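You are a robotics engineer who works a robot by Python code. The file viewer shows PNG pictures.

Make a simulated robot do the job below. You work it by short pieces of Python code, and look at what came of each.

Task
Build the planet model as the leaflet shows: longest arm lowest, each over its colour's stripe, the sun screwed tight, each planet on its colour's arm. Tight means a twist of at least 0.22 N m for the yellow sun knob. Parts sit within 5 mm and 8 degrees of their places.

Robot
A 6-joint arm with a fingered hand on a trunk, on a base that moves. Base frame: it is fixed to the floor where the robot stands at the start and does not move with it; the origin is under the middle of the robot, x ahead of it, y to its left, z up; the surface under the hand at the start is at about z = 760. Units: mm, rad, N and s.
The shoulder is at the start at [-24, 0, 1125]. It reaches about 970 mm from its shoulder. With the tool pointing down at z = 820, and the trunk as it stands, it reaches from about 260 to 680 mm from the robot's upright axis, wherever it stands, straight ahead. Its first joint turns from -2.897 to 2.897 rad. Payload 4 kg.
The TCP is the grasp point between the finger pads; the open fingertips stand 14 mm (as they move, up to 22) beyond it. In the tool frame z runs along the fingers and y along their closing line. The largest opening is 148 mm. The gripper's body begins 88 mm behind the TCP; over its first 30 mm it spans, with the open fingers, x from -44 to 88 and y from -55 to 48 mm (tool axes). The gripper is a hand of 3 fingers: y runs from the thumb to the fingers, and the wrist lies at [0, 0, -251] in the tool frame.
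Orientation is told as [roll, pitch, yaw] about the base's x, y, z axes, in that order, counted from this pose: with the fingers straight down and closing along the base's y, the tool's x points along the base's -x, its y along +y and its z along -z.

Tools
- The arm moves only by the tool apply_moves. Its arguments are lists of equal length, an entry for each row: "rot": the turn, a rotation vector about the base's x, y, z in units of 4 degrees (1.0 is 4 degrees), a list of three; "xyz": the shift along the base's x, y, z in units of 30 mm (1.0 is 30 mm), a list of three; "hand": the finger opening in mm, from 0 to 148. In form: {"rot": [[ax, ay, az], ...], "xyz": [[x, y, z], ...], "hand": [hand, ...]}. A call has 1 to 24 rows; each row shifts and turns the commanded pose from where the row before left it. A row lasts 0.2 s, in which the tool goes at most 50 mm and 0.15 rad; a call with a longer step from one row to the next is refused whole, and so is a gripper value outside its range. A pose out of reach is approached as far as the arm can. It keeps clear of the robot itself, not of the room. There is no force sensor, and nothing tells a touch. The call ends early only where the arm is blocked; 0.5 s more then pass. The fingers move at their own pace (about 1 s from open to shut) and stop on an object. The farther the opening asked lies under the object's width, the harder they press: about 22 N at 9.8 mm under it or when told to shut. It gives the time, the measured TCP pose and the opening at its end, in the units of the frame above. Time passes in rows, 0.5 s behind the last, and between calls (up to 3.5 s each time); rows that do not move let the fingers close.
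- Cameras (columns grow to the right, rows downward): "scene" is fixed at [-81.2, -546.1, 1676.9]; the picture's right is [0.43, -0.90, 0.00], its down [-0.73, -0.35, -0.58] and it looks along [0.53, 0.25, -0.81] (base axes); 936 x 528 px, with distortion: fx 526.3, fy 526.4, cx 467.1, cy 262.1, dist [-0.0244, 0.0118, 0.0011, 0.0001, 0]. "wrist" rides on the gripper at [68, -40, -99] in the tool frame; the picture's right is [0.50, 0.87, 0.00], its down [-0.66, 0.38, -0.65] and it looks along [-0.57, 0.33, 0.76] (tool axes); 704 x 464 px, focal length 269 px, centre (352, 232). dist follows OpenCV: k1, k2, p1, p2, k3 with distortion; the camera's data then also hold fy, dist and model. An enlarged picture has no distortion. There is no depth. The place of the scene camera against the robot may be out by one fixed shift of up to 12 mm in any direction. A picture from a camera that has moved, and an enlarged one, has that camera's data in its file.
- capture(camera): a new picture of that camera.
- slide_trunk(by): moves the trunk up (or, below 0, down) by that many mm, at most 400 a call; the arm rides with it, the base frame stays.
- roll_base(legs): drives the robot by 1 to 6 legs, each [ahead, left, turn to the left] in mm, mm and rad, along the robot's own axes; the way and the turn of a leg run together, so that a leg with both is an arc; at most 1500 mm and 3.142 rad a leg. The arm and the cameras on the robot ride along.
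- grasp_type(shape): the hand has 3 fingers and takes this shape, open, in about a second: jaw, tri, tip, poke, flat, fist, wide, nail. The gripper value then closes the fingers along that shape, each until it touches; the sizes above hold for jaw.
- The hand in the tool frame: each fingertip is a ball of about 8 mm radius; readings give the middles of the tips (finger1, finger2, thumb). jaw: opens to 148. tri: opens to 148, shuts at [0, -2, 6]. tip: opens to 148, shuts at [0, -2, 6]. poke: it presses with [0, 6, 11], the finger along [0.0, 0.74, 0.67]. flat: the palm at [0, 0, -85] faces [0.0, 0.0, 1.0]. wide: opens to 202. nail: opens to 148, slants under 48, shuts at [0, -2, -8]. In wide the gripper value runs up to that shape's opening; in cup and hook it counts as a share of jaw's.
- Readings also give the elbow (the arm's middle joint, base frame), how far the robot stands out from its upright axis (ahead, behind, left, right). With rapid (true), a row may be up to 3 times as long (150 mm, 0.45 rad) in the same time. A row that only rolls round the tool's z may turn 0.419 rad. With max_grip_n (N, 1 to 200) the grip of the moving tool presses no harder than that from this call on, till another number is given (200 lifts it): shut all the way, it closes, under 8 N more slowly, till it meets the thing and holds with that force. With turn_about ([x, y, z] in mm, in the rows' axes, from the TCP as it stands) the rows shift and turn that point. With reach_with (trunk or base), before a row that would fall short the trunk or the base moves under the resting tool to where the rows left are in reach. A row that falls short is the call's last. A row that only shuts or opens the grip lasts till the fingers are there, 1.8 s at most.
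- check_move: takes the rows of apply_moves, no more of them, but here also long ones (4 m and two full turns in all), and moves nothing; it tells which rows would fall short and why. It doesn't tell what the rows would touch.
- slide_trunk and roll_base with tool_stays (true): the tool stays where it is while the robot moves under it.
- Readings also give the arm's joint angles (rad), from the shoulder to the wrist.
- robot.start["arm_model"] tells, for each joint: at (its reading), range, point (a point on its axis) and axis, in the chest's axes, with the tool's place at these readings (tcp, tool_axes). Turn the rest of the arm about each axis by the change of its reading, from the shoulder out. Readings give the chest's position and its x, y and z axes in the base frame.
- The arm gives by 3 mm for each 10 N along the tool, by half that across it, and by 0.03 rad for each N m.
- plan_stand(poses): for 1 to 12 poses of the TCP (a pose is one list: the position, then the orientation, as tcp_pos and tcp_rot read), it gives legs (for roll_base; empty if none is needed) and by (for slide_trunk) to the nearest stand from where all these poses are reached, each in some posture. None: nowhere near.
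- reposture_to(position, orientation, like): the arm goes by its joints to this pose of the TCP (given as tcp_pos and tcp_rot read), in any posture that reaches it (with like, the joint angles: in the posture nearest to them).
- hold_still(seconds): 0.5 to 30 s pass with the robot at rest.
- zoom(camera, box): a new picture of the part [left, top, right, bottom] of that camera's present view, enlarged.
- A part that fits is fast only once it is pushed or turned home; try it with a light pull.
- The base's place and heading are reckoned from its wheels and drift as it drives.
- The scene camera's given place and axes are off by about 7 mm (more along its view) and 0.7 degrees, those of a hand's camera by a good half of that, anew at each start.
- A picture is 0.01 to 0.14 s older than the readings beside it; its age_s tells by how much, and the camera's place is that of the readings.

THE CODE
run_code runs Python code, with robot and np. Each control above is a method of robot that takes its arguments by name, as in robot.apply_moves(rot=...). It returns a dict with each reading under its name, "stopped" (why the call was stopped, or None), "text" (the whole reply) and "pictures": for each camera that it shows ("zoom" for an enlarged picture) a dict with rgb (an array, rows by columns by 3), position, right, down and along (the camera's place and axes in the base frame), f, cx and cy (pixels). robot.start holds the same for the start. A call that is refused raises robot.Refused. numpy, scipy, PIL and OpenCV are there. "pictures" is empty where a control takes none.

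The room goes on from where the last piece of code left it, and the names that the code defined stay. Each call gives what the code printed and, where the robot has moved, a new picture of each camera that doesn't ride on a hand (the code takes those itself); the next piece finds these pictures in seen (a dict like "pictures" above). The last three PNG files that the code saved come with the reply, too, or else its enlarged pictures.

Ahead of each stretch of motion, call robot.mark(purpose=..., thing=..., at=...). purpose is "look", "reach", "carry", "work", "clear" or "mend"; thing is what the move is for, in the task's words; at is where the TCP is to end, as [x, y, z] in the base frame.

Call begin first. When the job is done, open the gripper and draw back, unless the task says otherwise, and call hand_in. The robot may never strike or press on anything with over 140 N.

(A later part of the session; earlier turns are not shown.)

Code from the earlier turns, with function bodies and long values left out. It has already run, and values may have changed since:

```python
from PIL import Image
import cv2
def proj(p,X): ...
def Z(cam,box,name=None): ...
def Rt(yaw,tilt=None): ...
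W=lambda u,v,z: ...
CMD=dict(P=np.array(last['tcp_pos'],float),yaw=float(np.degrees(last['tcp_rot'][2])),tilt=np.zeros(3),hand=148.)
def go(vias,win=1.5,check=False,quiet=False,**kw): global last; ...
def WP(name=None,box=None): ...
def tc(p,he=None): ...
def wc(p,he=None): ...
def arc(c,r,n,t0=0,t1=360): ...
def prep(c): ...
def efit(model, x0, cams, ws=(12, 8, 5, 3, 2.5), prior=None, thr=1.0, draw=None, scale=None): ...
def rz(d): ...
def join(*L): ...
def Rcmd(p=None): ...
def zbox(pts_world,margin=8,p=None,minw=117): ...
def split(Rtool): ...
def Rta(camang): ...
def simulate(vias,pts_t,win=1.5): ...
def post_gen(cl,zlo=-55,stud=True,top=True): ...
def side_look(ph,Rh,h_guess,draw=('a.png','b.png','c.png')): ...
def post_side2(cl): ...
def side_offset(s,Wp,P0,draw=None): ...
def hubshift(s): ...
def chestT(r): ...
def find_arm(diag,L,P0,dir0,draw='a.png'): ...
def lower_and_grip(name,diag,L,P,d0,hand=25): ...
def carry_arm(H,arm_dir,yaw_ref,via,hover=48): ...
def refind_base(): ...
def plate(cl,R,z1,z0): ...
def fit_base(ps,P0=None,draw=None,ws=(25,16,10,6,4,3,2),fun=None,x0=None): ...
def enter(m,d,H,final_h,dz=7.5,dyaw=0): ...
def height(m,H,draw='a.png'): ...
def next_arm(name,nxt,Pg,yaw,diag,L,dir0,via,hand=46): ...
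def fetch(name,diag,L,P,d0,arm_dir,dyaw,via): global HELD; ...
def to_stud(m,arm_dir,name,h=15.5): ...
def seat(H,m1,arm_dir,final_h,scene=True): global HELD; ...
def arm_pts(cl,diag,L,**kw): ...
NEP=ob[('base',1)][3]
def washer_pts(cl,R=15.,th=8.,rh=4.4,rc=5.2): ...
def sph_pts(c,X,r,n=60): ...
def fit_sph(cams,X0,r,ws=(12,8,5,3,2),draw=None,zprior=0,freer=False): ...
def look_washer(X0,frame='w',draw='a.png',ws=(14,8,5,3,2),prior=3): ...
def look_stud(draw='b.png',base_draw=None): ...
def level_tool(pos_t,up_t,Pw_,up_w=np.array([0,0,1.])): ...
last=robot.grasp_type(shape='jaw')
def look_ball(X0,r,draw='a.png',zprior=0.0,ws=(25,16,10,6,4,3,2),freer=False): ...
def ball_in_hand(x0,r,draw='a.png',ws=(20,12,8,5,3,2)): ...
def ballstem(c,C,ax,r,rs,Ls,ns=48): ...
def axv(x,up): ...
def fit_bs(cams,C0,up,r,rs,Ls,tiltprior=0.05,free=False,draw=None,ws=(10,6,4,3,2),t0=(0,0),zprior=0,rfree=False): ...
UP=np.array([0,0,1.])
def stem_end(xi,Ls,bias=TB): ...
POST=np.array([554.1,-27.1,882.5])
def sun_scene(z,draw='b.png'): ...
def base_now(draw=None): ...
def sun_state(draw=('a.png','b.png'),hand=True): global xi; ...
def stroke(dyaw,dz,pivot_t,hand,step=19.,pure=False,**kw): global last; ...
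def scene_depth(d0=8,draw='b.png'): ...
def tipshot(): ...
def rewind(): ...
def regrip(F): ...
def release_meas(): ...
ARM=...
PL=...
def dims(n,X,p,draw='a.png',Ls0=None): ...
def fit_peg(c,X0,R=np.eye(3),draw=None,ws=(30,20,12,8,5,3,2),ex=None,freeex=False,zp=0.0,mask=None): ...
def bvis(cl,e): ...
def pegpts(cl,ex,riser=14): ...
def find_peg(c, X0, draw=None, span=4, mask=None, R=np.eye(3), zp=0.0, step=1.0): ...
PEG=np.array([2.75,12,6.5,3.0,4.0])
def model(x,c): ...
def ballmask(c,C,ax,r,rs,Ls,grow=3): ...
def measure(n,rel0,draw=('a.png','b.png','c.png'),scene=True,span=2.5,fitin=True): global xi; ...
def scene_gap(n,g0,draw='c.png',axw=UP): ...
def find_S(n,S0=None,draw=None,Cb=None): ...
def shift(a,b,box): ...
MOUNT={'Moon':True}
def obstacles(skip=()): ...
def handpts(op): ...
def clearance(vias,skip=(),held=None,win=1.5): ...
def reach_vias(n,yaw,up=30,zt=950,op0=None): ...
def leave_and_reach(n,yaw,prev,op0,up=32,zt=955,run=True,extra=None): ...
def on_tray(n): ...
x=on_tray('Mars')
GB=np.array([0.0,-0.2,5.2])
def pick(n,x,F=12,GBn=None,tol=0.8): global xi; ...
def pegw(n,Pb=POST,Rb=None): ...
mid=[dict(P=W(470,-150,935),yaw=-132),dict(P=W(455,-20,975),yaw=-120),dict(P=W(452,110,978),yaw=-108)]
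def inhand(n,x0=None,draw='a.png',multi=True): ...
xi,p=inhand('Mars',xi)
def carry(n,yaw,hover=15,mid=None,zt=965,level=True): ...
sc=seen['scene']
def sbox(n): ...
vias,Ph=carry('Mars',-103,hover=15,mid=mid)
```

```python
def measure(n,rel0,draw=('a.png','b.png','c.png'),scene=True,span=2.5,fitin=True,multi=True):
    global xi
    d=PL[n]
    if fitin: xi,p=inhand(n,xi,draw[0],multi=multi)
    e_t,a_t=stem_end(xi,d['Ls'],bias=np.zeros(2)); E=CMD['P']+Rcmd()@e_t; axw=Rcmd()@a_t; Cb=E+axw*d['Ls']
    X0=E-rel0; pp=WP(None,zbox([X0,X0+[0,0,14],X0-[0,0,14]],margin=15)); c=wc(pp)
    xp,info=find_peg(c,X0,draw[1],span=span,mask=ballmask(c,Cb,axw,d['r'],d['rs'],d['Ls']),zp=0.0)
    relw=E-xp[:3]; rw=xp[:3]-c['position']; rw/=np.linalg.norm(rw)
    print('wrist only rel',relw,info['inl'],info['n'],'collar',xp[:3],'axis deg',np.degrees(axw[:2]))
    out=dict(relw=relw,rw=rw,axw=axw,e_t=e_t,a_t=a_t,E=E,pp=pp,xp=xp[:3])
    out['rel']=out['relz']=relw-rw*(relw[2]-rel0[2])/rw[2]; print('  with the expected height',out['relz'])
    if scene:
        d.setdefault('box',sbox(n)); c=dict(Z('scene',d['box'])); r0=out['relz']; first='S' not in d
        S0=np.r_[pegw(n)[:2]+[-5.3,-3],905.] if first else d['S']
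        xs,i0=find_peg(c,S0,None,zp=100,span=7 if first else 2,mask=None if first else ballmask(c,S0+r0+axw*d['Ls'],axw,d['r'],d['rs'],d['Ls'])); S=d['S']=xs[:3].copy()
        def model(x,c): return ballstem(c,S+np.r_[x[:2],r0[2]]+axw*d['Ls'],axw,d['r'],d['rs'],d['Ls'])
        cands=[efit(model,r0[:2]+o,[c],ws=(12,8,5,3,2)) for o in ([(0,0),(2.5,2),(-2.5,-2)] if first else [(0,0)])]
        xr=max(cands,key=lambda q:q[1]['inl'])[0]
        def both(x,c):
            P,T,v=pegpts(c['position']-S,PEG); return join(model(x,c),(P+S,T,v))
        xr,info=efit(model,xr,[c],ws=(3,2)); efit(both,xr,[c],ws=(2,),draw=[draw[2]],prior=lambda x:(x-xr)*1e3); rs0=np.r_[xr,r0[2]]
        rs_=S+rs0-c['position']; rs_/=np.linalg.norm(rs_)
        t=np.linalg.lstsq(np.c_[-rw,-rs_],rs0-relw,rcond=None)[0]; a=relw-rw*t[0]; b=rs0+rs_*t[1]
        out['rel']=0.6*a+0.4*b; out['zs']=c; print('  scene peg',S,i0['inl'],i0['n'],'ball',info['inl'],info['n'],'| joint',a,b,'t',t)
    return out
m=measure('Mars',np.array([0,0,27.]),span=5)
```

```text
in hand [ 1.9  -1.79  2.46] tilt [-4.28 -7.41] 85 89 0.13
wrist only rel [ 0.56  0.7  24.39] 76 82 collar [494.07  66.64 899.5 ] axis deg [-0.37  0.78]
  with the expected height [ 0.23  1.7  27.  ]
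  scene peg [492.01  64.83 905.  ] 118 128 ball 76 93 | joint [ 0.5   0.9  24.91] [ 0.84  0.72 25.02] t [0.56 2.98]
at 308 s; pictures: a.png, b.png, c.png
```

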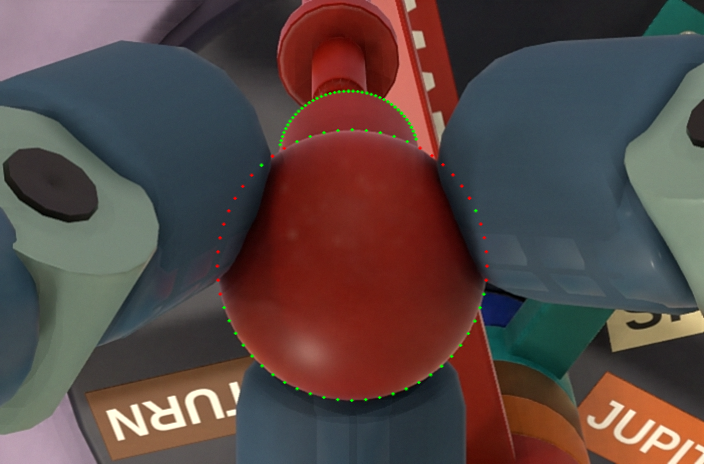

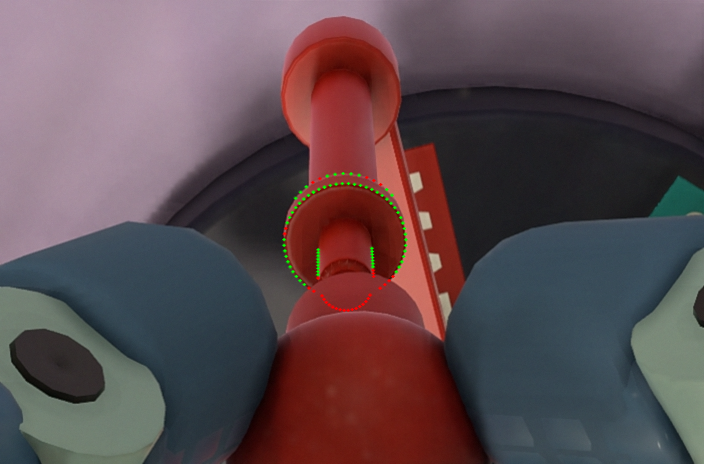

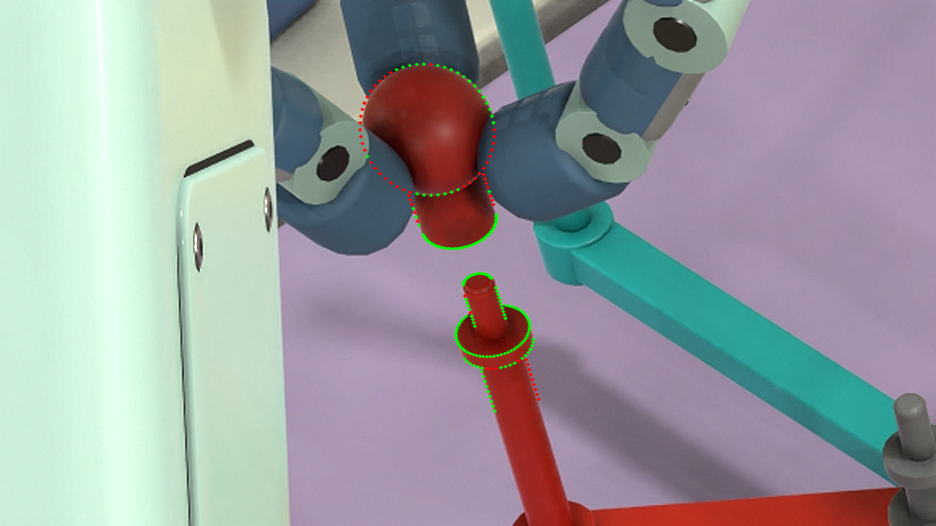

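```python
def approach(n,m,h=14.0,relevel=0.0,**kw):
    tgt=m['E']-m['rel']+[0,0,h]
    u=m['axw']; ax=np.cross(u,UP); dt=np.degrees(ax)*relevel; tilt=CMD['tilt']+dt
    go([dict(P=tgt-Rt(CMD['yaw'],tilt)@m['e_t'],tilt=tilt,n=2)],win=0.8,quiet=True)
    return measure(n,np.array([0,0,h]),**kw)
m=approach('Mars',m); print(m['rel'])
```

```text
in hand [ 1.88 -1.79  2.45] tilt [-4.29 -7.37] 84 89 0.13
wrist only rel [ 0.05 -0.12 14.47] 58 62 collar [493.96  66.63 898.47] axis deg [-0.4   0.74]
  with the expected height [ 0.11 -0.31 14.  ]
  scene peg [492.01  64.86 905.  ] 91 105 ball 79 92 | joint [ 0.04 -0.09 14.54] [ 0.25 -0.2  14.62] t [ 0.08 -0.92]
[ 0.12 -0.14 14.57]
at 309 s; pictures: scene, a.png, b.png, c.png
```

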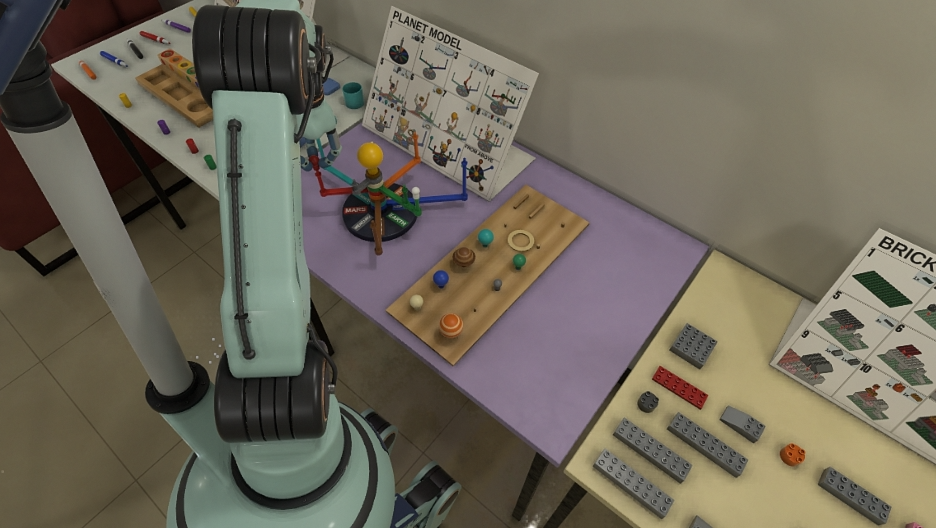

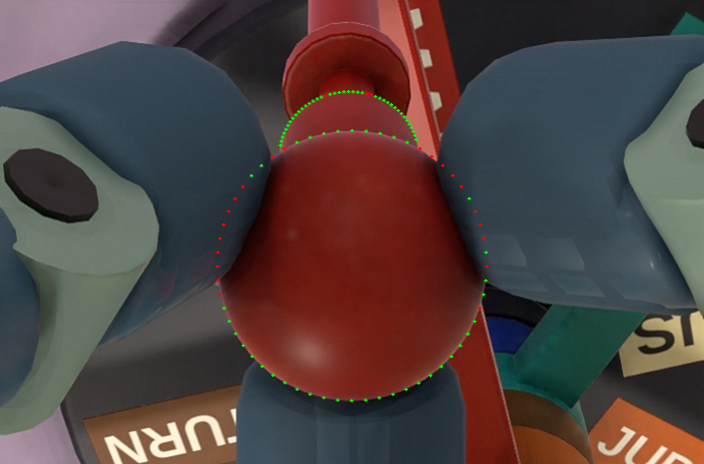

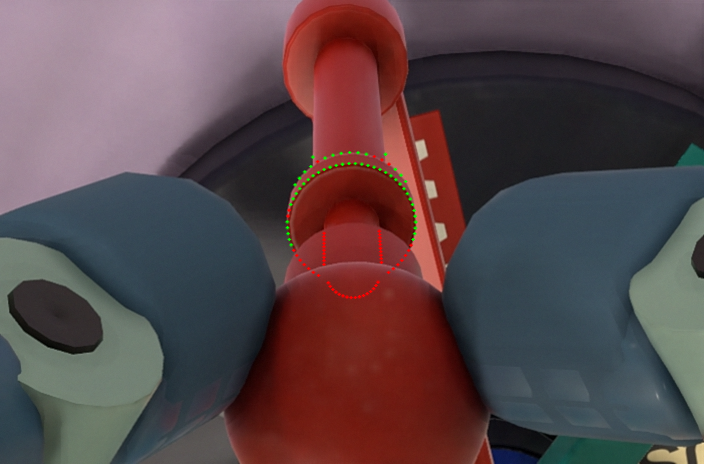

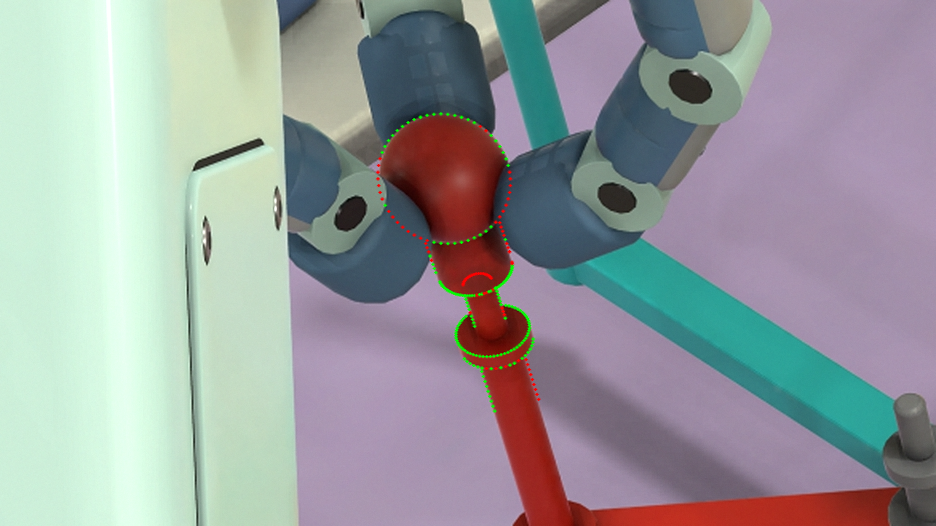

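```python
def insert(n,m,press=1.5,scene=True):
    r=m['rel']; robot.mark(purpose="carry",thing=n,at=(CMD['P']-r-[0,0,press]).round(1).tolist())
    go([dict(d=[-r[0],-r[1],-(r[2]-10)],v=3),dict(d=[0,0,-10-press],v=5)],win=0.6)
    x2,p=inhand(n,xi,None); Image.fromarray(np.clip(p['rgb']*1.5,0,255).astype(np.uint8)).save('a.png')
    if scene: scene_gap(n,0.)
insert('Mars',m)
```

```text
t 310.5 cmd [495.14  64.4  920.6 ] -103.0 err [ 0.46  1.2  -1.8 ] [ 0.1  -0.18  0.41] w 20.5 q [-0.79  0.44  0.    1.66  0.01  0.88  0.76] trunk 112.0 
   tips [[14.5, 7.8, 5.1], [-11.3, 6.4, 4.1], [0.4, -17.4, 5.5]]
in hand [ 1.92 -1.76  2.34] tilt [-3.27 -6.36] 85 92 0.17
scene gap [-0.92  0.27] 52 81
at 310 s; pictures: scene, a.png, c.png
```

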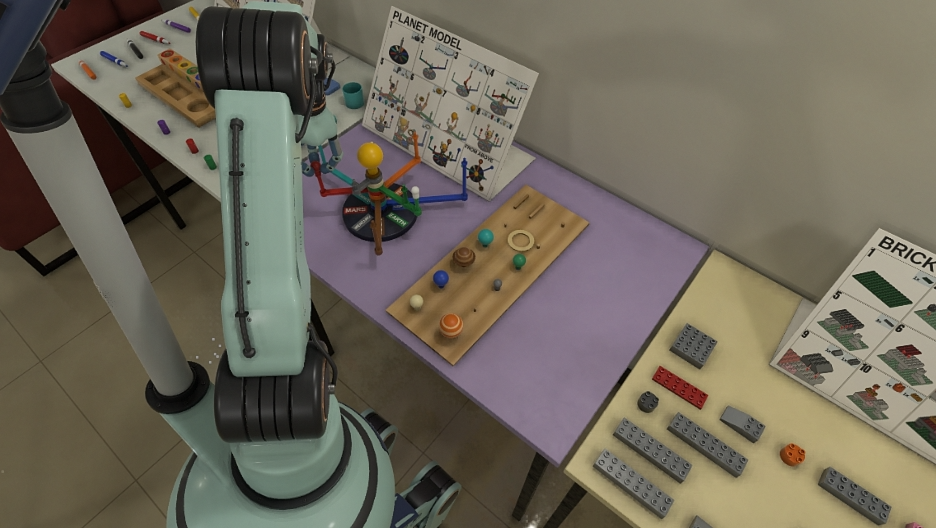

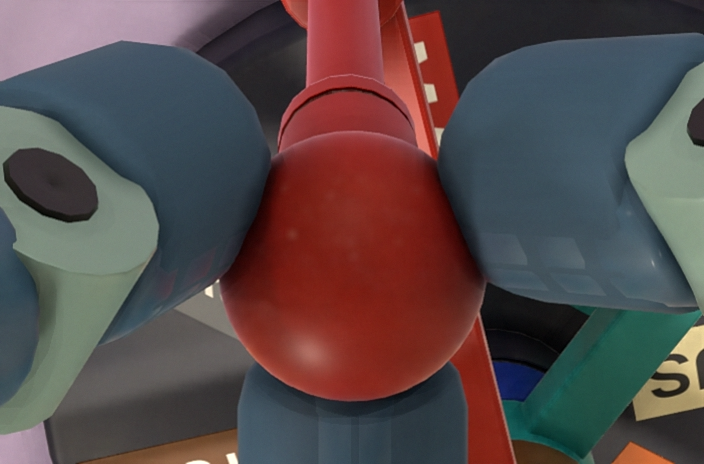

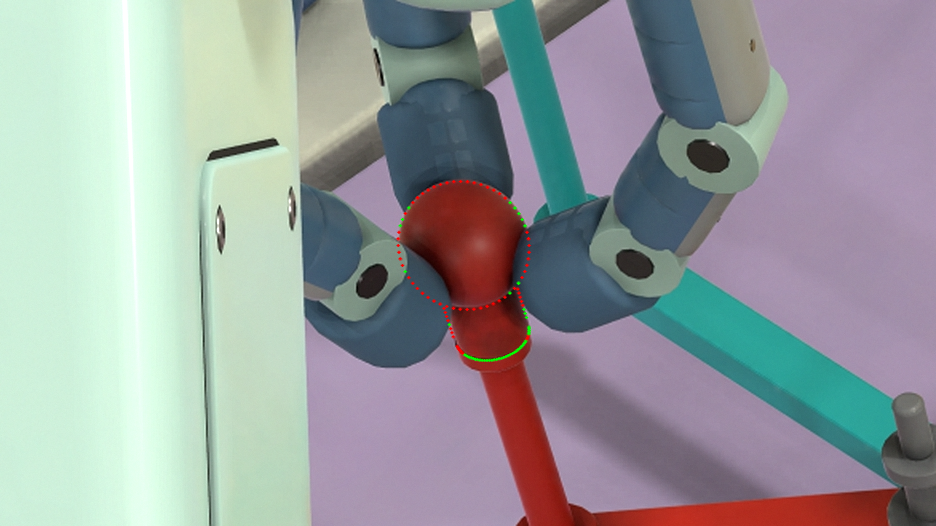

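```python
MOUNT['Mars']=True; COLZ=895.
for n,d in PL.items(): d.setdefault('Ls',12.85+np.sqrt(d['r']**2-6.5**2)); d.setdefault('rs',6.5)
extra=[dict(P=W(475,110,982),tilt=CMD['tilt']*0.6),dict(P=W(530,-10,975),tilt=CMD['tilt']*0.2)]
leave_and_reach('Earth',-100,'Mars',40,up=42,zt=935,extra=extra,run=False)
```

```text
17 rows; nearest [((np.float64(5.8), 1), 'Mars'), ((np.float64(15.6), 0), 'Mars riser'), ((np.float64(18.1), 0), 'sun'), ((np.float64(25.5), 16), 'Mercury'), ((np.float64(26.6), 9), 'Moon')]
at 310 s; pictures: none, as the robot has not moved
```

```python
leave_and_reach('Earth',-100,'Mars',40,up=42,zt=935,extra=extra)
x=on_tray('Earth')
```

```text
17 rows; nearest [((np.float64(5.8), 1), 'Mars'), ((np.float64(15.6), 0), 'Mars riser'), ((np.float64(18.1), 0), 'sun'), ((np.float64(25.5), 16), 'Mercury'), ((np.float64(26.6), 9), 'Moon')]
t 315.2 cmd [ 546.81 -370.12  817.2 ] -100.0 err [ 0.99  1.32 -0.5 ] [ 0.17 -0.38  0.36] w 44.1 q [ 0.04  0.54  0.    1.75  0.02  0.67 -0.12] trunk 112.0 
   tips [[26.6, 14.6, 5.8], [-27.0, 14.9, 6.2], [0.4, -29.6, 5.9]]
ball [ 543.7  -370.49  795.66   14.  ] [ 619.08 -222.74  795.66] 52 59 med 0.34
code50:12: RuntimeWarning: invalid value encountered in arccos
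  d=(cl-c)[:2]; D=max(np.linalg.norm(d),r*1.001); a0=np.arctan2(d[1],d[0]); da=np.arccos(r/D)
Earth C [ 543.88 -370.93  795.33] tilt [ 0.   -0.98] rs 4.55 Ls 27.38 bottom z 767.4 68 77 0.3
tool [-1.31 -2.75 21.87]
at 315 s; pictures: scene, a.png
```

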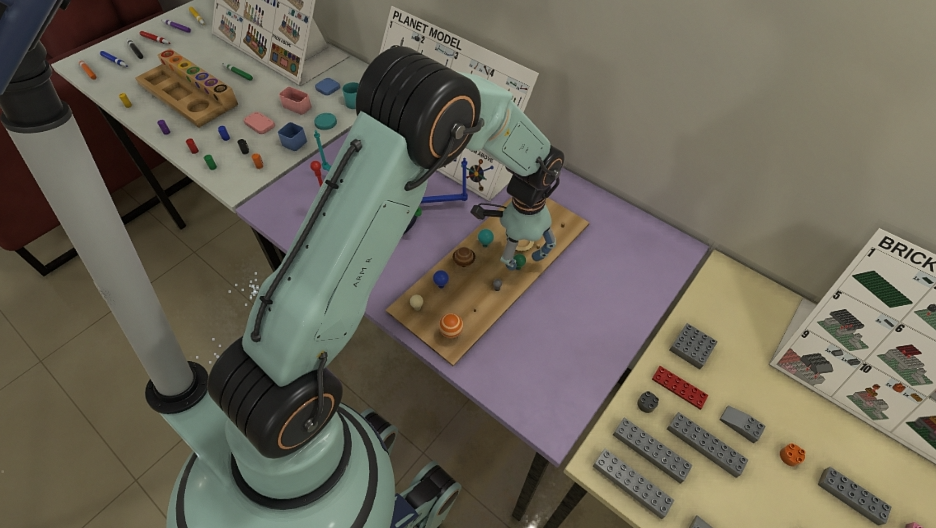

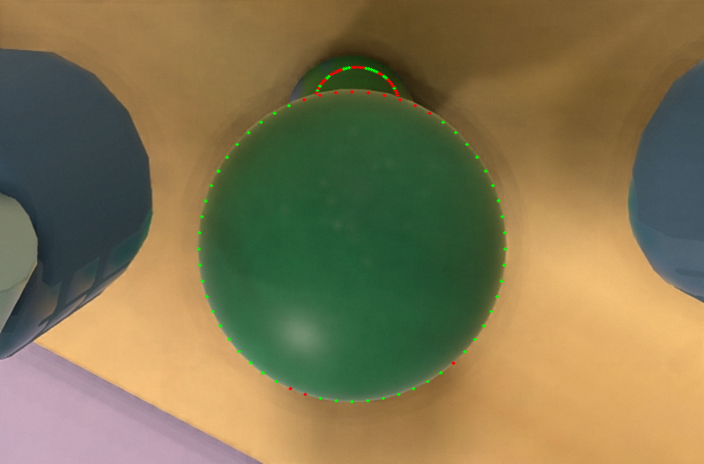

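```python
def on_tray(n,draw='a.png'):
    d=PL[n]; r=d['r']; X,p=look_ball(d['C']+[0,0,2.5],r,None,ws=(40,25,16,10,6,4,3,2))
    p=WP(None,zbox(np.vstack([sph_pts(wc(p),X,r)[0],arc(X-[0,0,12+r],6.5,12)[0]]),margin=8)); c=wc(p)
    xs,info=fit_sph([c],X,r,ws=(6,4,3,2)); X=xs[:3]; L0=12.85+np.sqrt(r*r-6.5**2); res=[]
    for dl in (-1.5,-0.5,0.5,1.5,2.5):
        model=lambda x,c: ballstem(c,x[:3],axv(x[3:5],UP),r,6.5,x[5])
        x,info=efit(model,np.r_[X,0,0,L0+dl],[c],ws=(4,3,2),prior=lambda x:np.r_[x[3:5]*5],thr=0.6); res.append((info['inl'],x))
    print([(i,round(x[5],1)) for i,x in res]); x=max(res,key=lambda q:q[0])[1]
    x,info=efit(model,x,[c],ws=(2,),prior=lambda x:np.r_[x[3:5]*5],draw=[draw],thr=0.6)
    print(n,'C',x[:3],'tilt',x[3:5],'Ls',round(x[5],2),'expected',round(L0,2),'bottom z',round(x[2]-x[5]+last['tcp_pos'][2]-CMD['P'][2],1),info['inl'],info['n'],'tool',Rcmd().T@(x[:3]-CMD['P']))
    d['rs']=6.5; d['Ls']=x[5] if abs(x[5]-L0)<1.5 else L0; return x
x=on_tray('Earth')
```

```text
ball [ 543.7  -370.49  795.65   14.  ] [ 619.08 -222.74  795.65] 53 58 med 0.37
[(70, np.float64(24.5)), (91, np.float64(25.6)), (91, np.float64(25.6)), (79, np.float64(27.6)), (69, np.float64(27.8))]
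Earth C [ 543.87 -370.92  795.33] tilt [0.04 0.36] Ls 25.65 expected 25.25 bottom z 769.2 91 96 tool [-1.31 -2.76 21.87]
at 315 s; pictures: a.png
```

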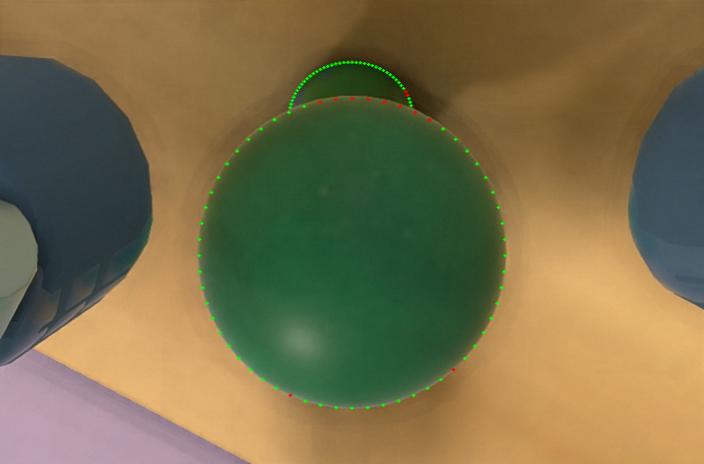

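```python
pick('Earth',x,F=5)
vias,Ph=carry('Earth',-88,hover=15,zt=968); clearance(vias,skip=('Earth',),held='Earth'); print(Ph,vias[-2])
```

```text
in hand [ 0.31 -0.01  4.54] 42 55 med 0.27
t 317.3 cmd [ 544.07 -370.96  800.53] -100.0 err [ 0.53  1.46 -1.13] [ 0.05 -0.36  0.36] w 23.6 q [ 0.04  0.56  0.    1.76  0.02  0.63 -0.12] trunk 112.0 
   tips [[18.0, 9.5, 5.3], [-15.8, 9.5, 6.5], [-0.2, -19.3, 6.0]]
in hand [ 1.13 -0.24  3.72] tilt [-1.04 -1.26] 88 97 0.33
12 rows; nearest [((np.float64(8.3), 9), 'Moon'), ((np.float64(20.4), 9), 'Moon riser'), ((np.float64(23.5), 0), 'Mercury'), ((np.float64(30.0), 11), 'sun'), ((np.float64(35.0), 0), 'Uranus')]
[ 534.35 -116.02  953.14] {'P': array([ 534.35, -116.02,  960.14]), 'yaw': -88, 'tilt': array([ 1.23,  1.08, -0.  ])}
at 317 s; pictures: scene, a.png
```

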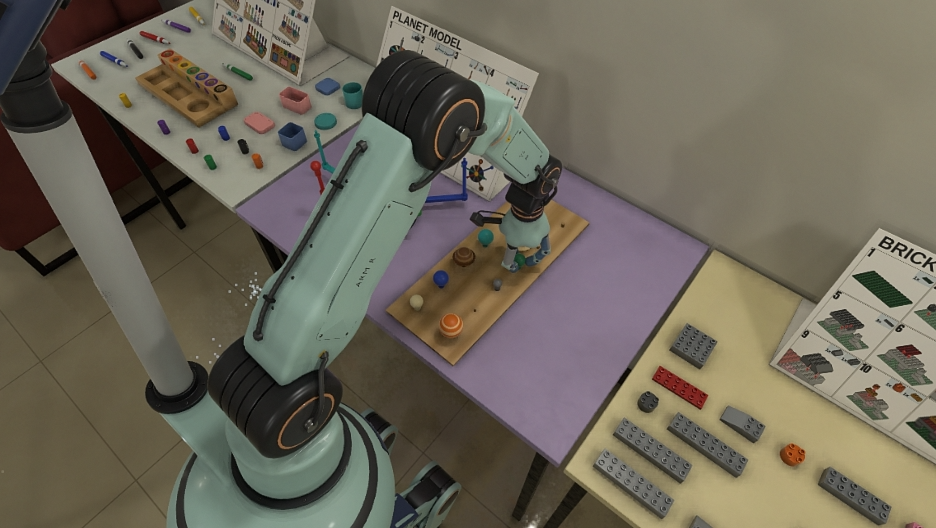

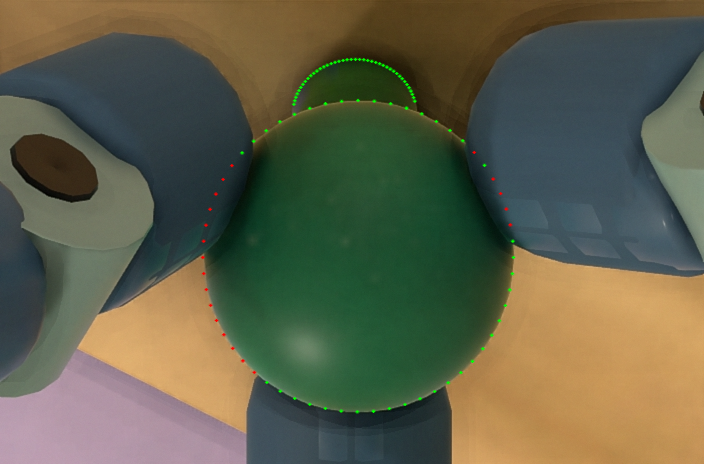

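```python
mid=[dict(P=W(585,-110,968),yaw=-94),dict(P=W(552,2,976),yaw=-89)]
vias,Ph=carry('Earth',-88,hover=15,mid=mid); clearance(vias,skip=('Earth',),held='Earth')
robot.mark(purpose="carry",thing="Earth",at=(Ph-[0,0,27]).round(1).tolist())
go(vias,max_grip_n=9)
m=measure('Earth',np.array([0,0,27.]),span=6)
```

```text
12 rows; nearest [((np.float64(16.1), 9), 'Moon'), ((np.float64(23.6), 0), 'Mercury'), ((np.float64(27.8), 10), 'Moon riser'), ((np.float64(30.0), 11), 'sun'), ((np.float64(35.0), 0), 'Uranus')]
t 320.2 cmd [ 534.35 -116.02  953.14] -88.0 err [ 1.15  0.72 -2.54] [ 0.29 -0.28  0.69] w 23.2 q [-0.48  0.3   0.    1.72 -0.07  0.96  0.24] trunk 112.0 
   tips [[17.4, 10.1, 6.0], [-15.8, 9.5, 6.5], [0.0, -18.1, 6.0]]
in hand [1.09 0.21 3.59] tilt [-0.68 -1.44] 88 93 0.26
wrist only rel [ 0.96  1.68 27.12] 70 101 collar [ 533.33 -116.61  896.8 ] axis deg [0.36 0.19]
  with the expected height [ 0.99  1.63 27.  ]
  scene peg [ 528.36 -119.    905.  ] 114 128 ball 52 72 | joint [ 1.17  1.36 26.34] [ 1.6   1.11 26.55] t [-0.87  0.64]
at 320 s; pictures: scene, a.png, b.png, c.png
```

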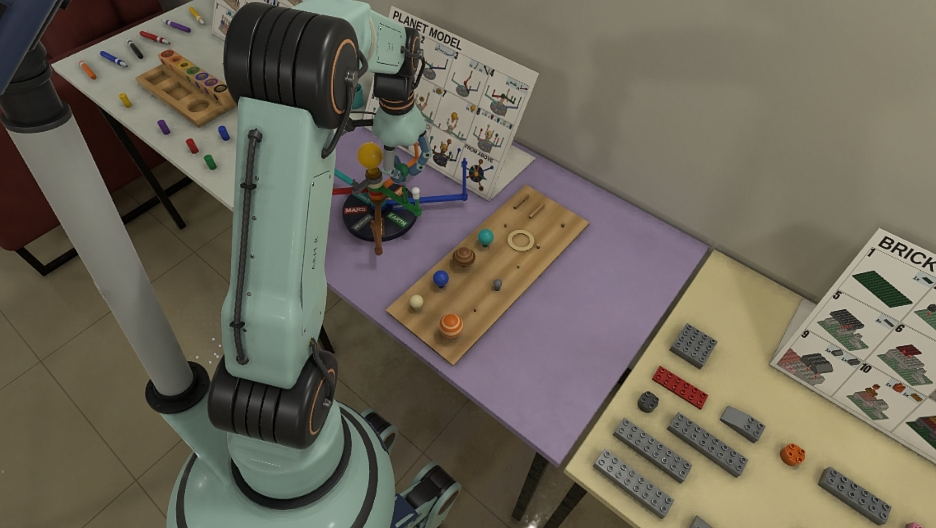

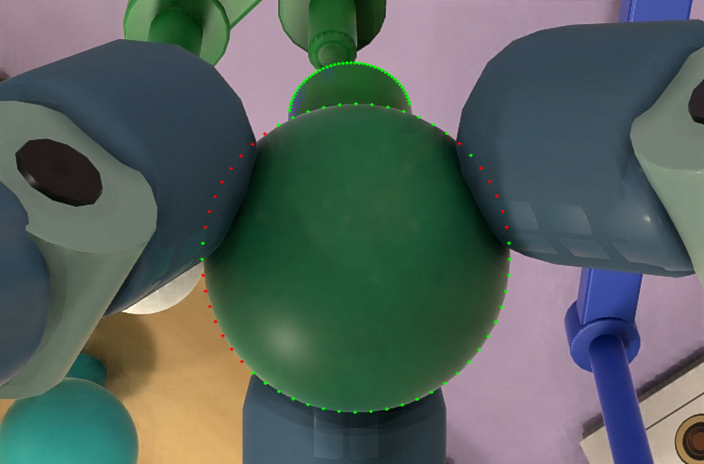

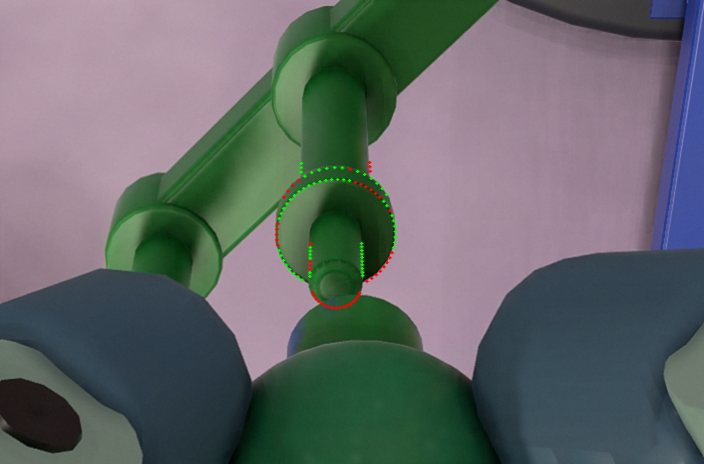

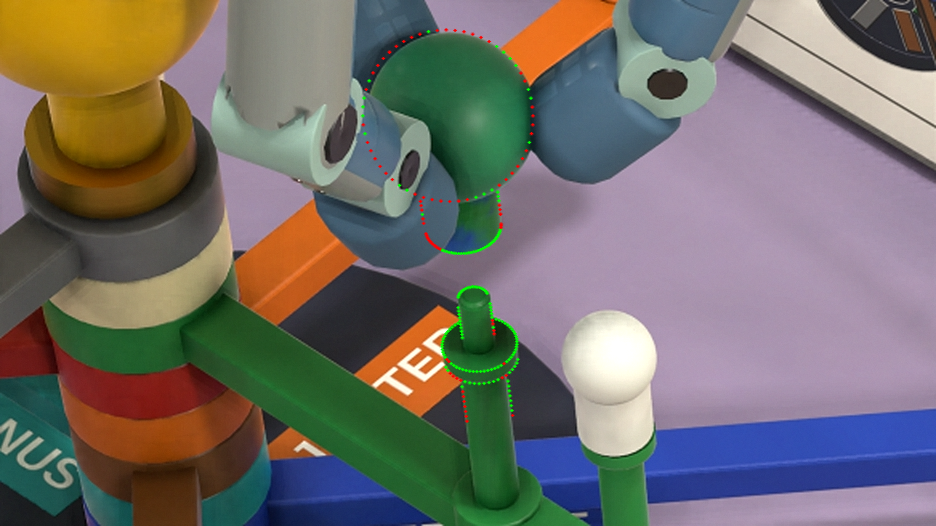

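```python
clearance([dict(d=-m['rel']-[0,0,1.5],n=3),dict(hand=38,n=1),dict(d=[0,0,40])],skip=('Earth',),held='Earth',win=0.3)
m=approach('Earth',m); print(m['rel'])
```

```text
6 rows; nearest [((np.float64(3.2), 3), 'Moon'), ((np.float64(10.9), 3), 'Moon riser'), ((np.float64(17.0), 3), 'sun'), ((np.float64(65.4), 4), 'Saturn riser'), ((np.float64(74.0), 4), 'Mercury riser')]
in hand [1.05 0.24 3.64] tilt [-0.64 -1.31] 92 94 0.21
wrist only rel [-0.55 -0.33 13.52] 65 67 collar [ 533.51 -115.84  897.93] axis deg [0.4  0.05]
  with the expected height [-0.69 -0.12 14.  ]
  scene peg [ 528.38 -118.96  905.  ] 82 104 ball 47 67 | joint [-0.65 -0.18 13.85] [-0.57 -0.22 13.89] t [0.38 0.15]
[-0.62 -0.2  13.87]
at 321 s; pictures: scene, a.png, b.png, c.png
```

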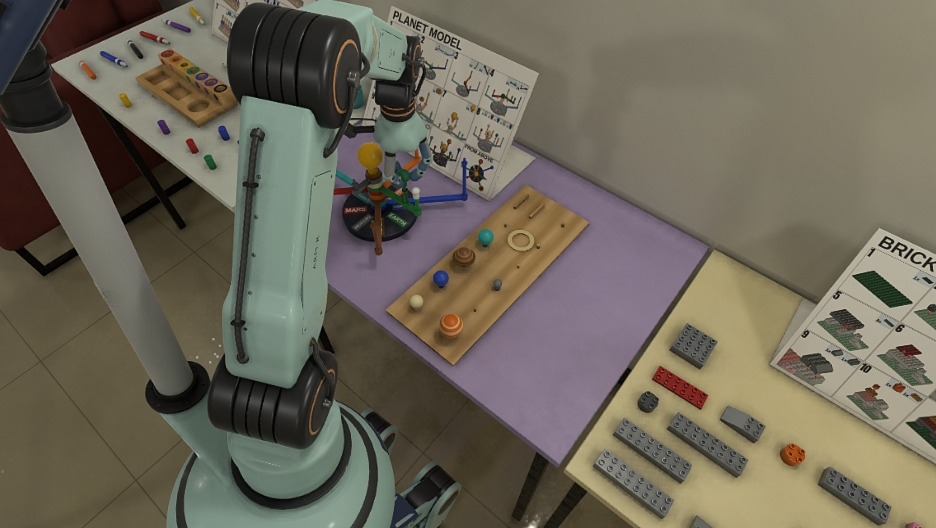

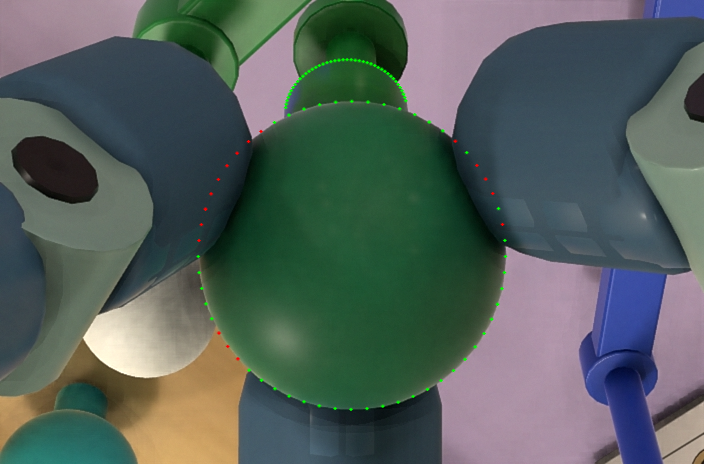

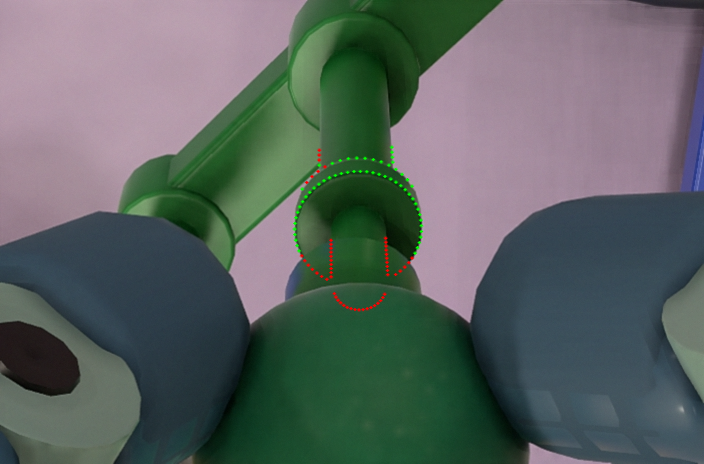

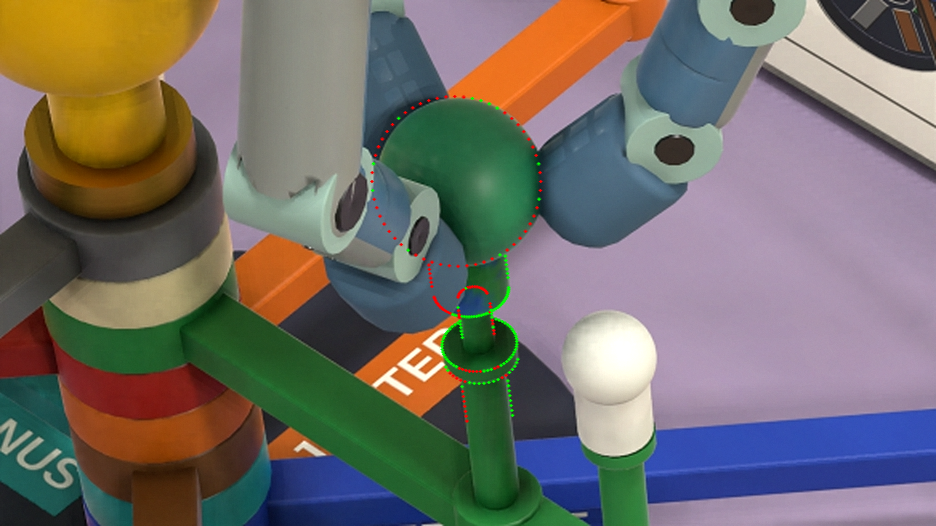

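```python
def insert(n,m,press=1.5,scene=True):
    r=m['rel']; robot.mark(purpose="carry",thing=n,at=(CMD['P']-r-[0,0,press]).round(1).tolist())
    a=max(r[2]-12.8,0.3)
    go([dict(d=[-r[0],-r[1],-a],n=1),dict(d=[0,0,-3],v=3),dict(d=[0,0,-(r[2]-a-3)-press],v=5)],win=0.5)
    x2,p=inhand(n,xi,None); Image.fromarray(np.clip(p['rgb']*1.5,0,255).astype(np.uint8)).save('a.png')
    if scene: scene_gap(n,0.)
insert('Earth',m)
```

```text
t 322.4 cmd [ 533.62 -117.08  925.35] -88.0 err [ 1.28  1.88 -1.15] [ 0.29 -0.28  0.69] w 23.3 q [-0.47  0.34  0.    1.76 -0.07  0.9   0.23] trunk 112.0 
   tips [[17.4, 10.1, 6.0], [-15.8, 9.5, 6.5], [0.0, -18.1, 6.0]]
in hand [1.02 0.15 3.36] tilt [1.23 1.13] 89 98 0.29
scene gap [ 0.25 -0.43] 75 79
at 322 s; pictures: scene, a.png, c.png
```

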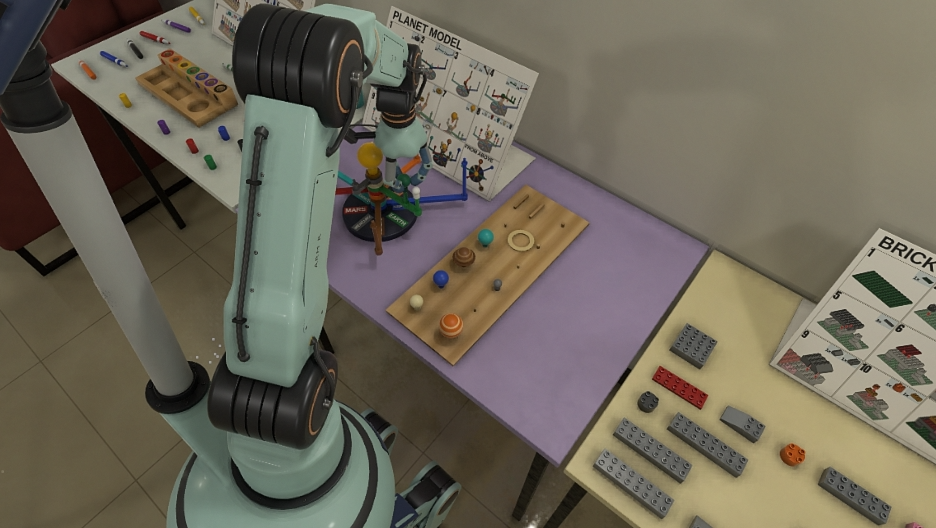

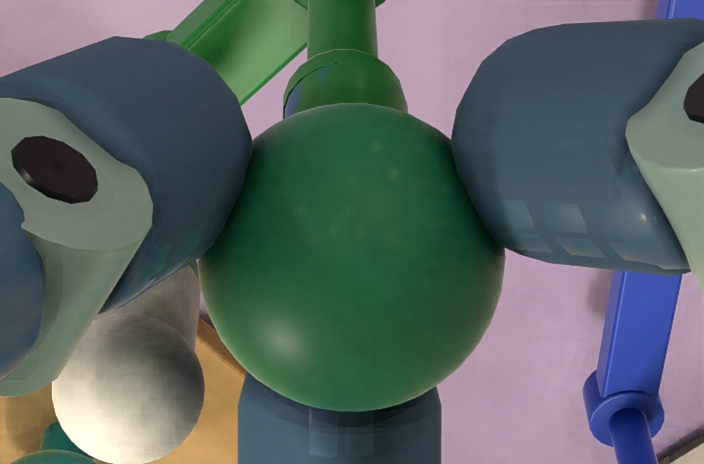

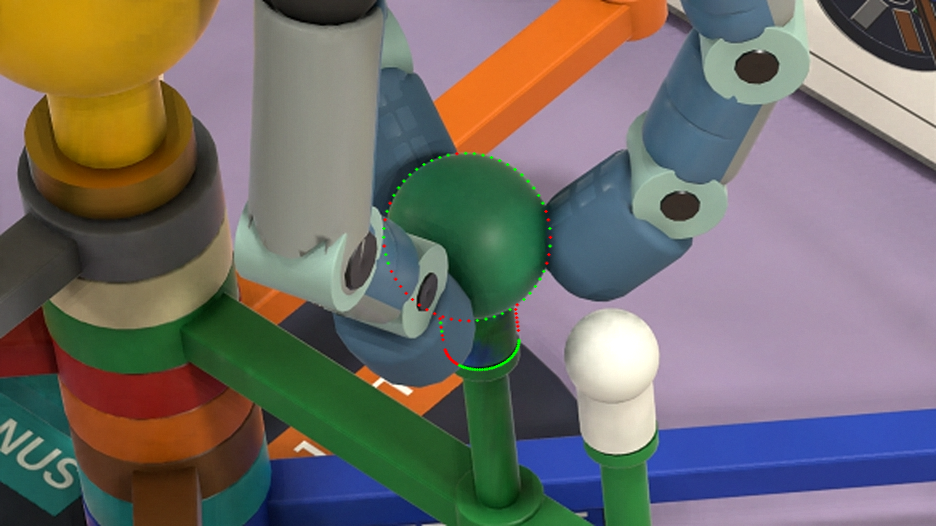

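```python
MOUNT['Earth']=True
leave_and_reach('Venus',-105,'Earth',40,up=44,zt=955,run=False)
```

```text
12 rows; nearest [((np.float64(2.4), 1), 'Earth'), ((np.float64(4.9), 0), 'Moon'), ((np.float64(12.4), 0), 'Moon riser'), ((np.float64(13.6), 0), 'sun'), ((np.float64(16.4), 0), 'Earth riser')]
at 322 s; pictures: none, as the robot has not moved
```

```python
leave_and_reach('Venus',-105,'Earth',44,up=54,zt=962)
x=on_tray('Venus')
Z('scene',[385,165,435,215],'b.png');
```

```text
12 rows; nearest [((np.float64(4.4), 1), 'Earth'), ((np.float64(5.5), 0), 'Moon'), ((np.float64(12.5), 0), 'sun'), ((np.float64(13.0), 0), 'Moon riser'), ((np.float64(18.2), 0), 'Earth riser')]
t 326.1 cmd [ 365.31 -227.49  815.5 ] -105.0 err [-0.01  1.89 -3.3 ] [0.27 0.11 0.66] w 44.5 q [-0.25  0.23  0.    2.44 -0.13  0.3   0.4 ] trunk 112.0 
   tips [[26.6, 15.0, 6.1], [-26.0, 14.3, 6.4], [0.1, -29.5, 5.7]]
ball [ 365.7  -229.77  795.77   13.  ] [ 411.55 -131.01  795.77] 53 57 med 0.13
[(94, np.float64(23.8)), (94, np.float64(23.8)), (94, np.float64(23.8)), (78, np.float64(24.7)), (70, np.float64(26.2))]
Venus C [ 365.71 -229.75  795.8 ] tilt [ 0.03 -0.1 ] Ls 23.83 expected 24.11 bottom z 768.7 94 98 tool [-2.08  0.96 19.7 ]
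at 326 s; pictures: scene, a.png, b.png
```

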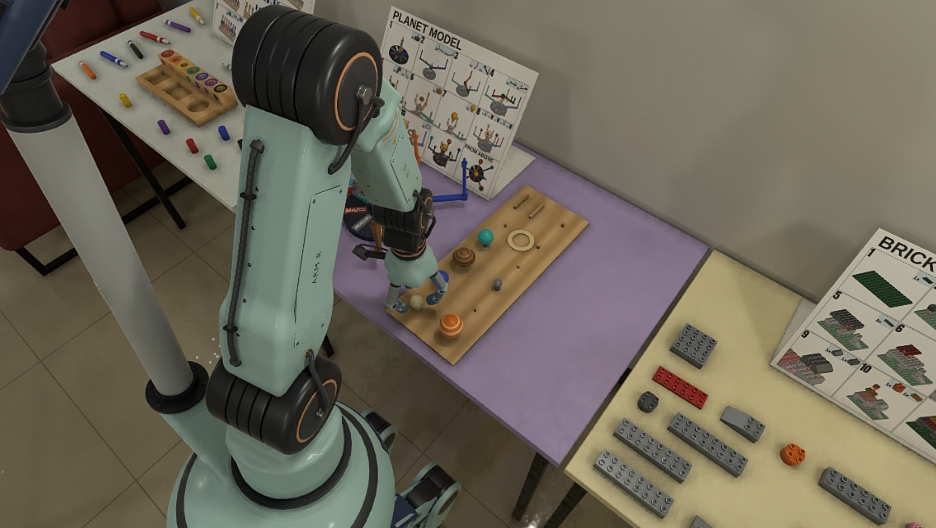

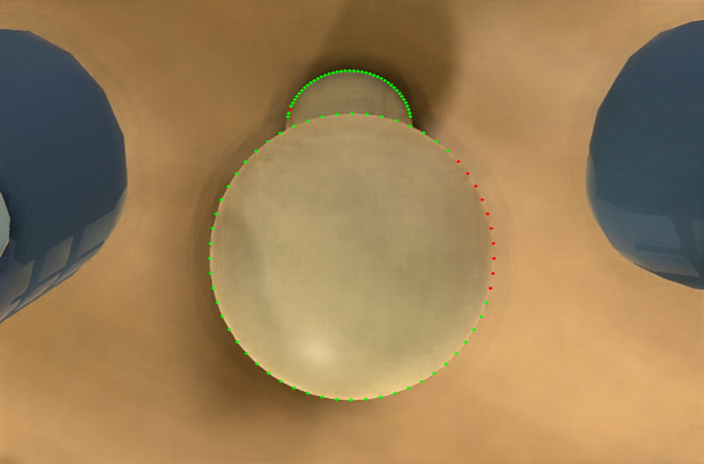

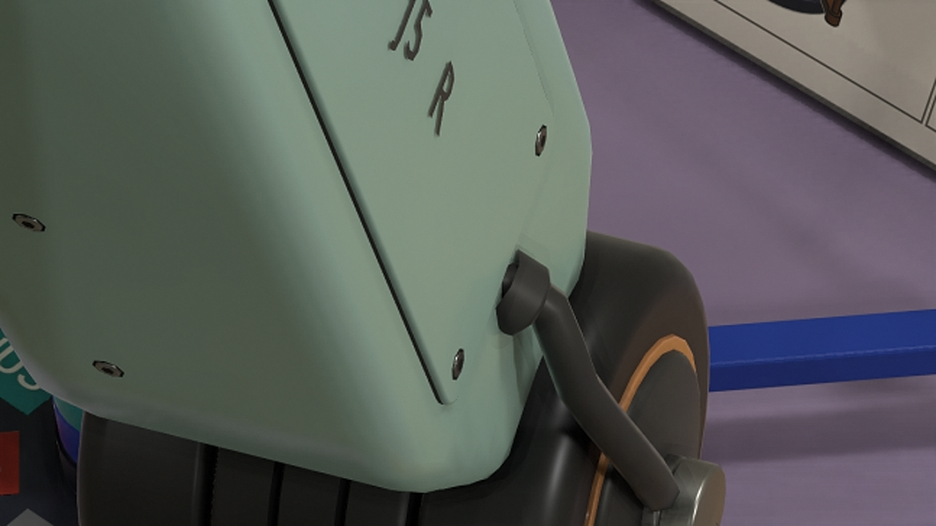

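```python
pick('Venus',x,F=5)
mid=[dict(P=W(445,-80,945),yaw=-108),dict(P=W(515,35,1008),yaw=-113),dict(P=W(585,155,1008),yaw=-118)]
vias,Ph=carry('Venus',-118,hover=15,mid=mid); clearance(vias,skip=('Venus',),held='Venus'); go(vias,check=True); print(Ph,vias[-2])
```

```text
in hand [ 0.52 -1.08  5.28] 52 60 med 0.25
t 329.1 cmd [ 365.19 -229.07  800.92] -105.0 err [-0.19  0.57 -2.02] [0.25 0.05 0.66] w 20.5 q [-0.24  0.28  0.    2.44 -0.15  0.26  0.41] trunk 112.0 
   tips [[15.8, 9.0, 6.3], [-16.1, 9.7, 6.6], [-0.7, -17.9, 6.6]]
in hand [0.08 0.47 4.65] tilt [ 1.33 -0.13] 92 97 0.11
15 rows; nearest [((np.float64(17.6), 10), 'sun'), ((np.float64(27.4), 0), 'Jupiter'), ((np.float64(35.0), 0), 'Neptune'), ((np.float64(43.6), 8), 'Earth'), ((np.float64(53.0), 6), 'Saturn riser')]
15 rows: every row is in reach
fingertips at the last pose, as now bent (base frame): [[629.0, 21.0, 944.0], [615.0, -8.0, 944.0], [598.0, 19.0, 943.0]]
[612.85  10.28 952.27] {'P': array([612.85,  10.28, 959.27]), 'yaw': -118, 'tilt': array([-0.51, -1.24,  0.  ])}
at 329 s; pictures: scene, a.png
```

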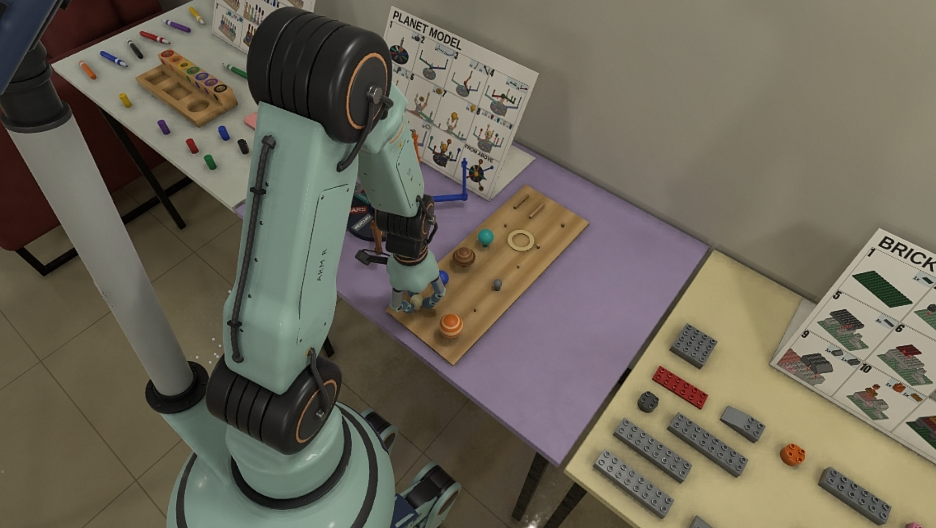

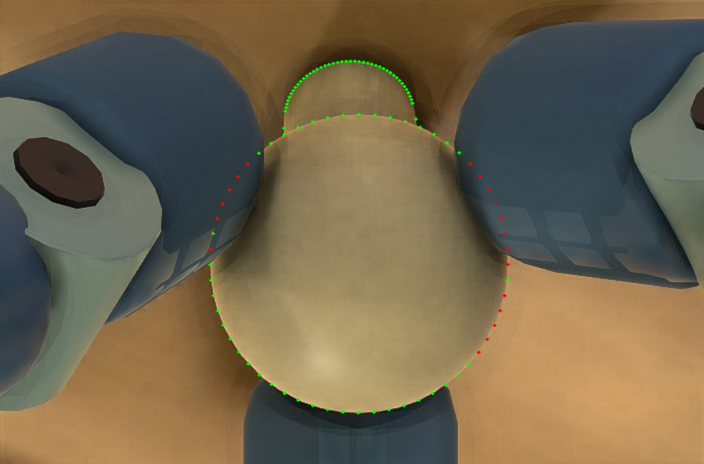

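```python
robot.mark(purpose="carry",thing="Venus",at=(Ph-[0,0,27]).round(1).tolist())
go(vias,max_grip_n=9)
m=measure('Venus',np.array([0,0,27.]),span=6,scene=False)
PL['Venus']['box']=sbox('Venus'); zs=Z('scene',PL['Venus']['box'],'c.png')
```

```text
t 332.5 cmd [612.85  10.28 952.27] -118.0 err [-0.35  1.72 -2.57] [-0.09 -0.13  0.48] w 21.0 q [-0.68  0.6   0.    1.24 -0.14  1.15  0.98] trunk 112.0 
   tips [[15.0, 9.8, 4.6], [-15.9, 9.1, 4.8], [-0.7, -17.9, 6.6]]
in hand [-0.12  0.41  4.4 ] tilt [0.05 0.28] 87 93 0.19
wrist only rel [-1.33  0.03 24.58] 95 102 collar [615.13   9.81 899.47] axis deg [-1.32  0.24]
  with the expected height [-1.49  1.33 27.  ]
at 332 s; pictures: scene, a.png, b.png, c.png
```

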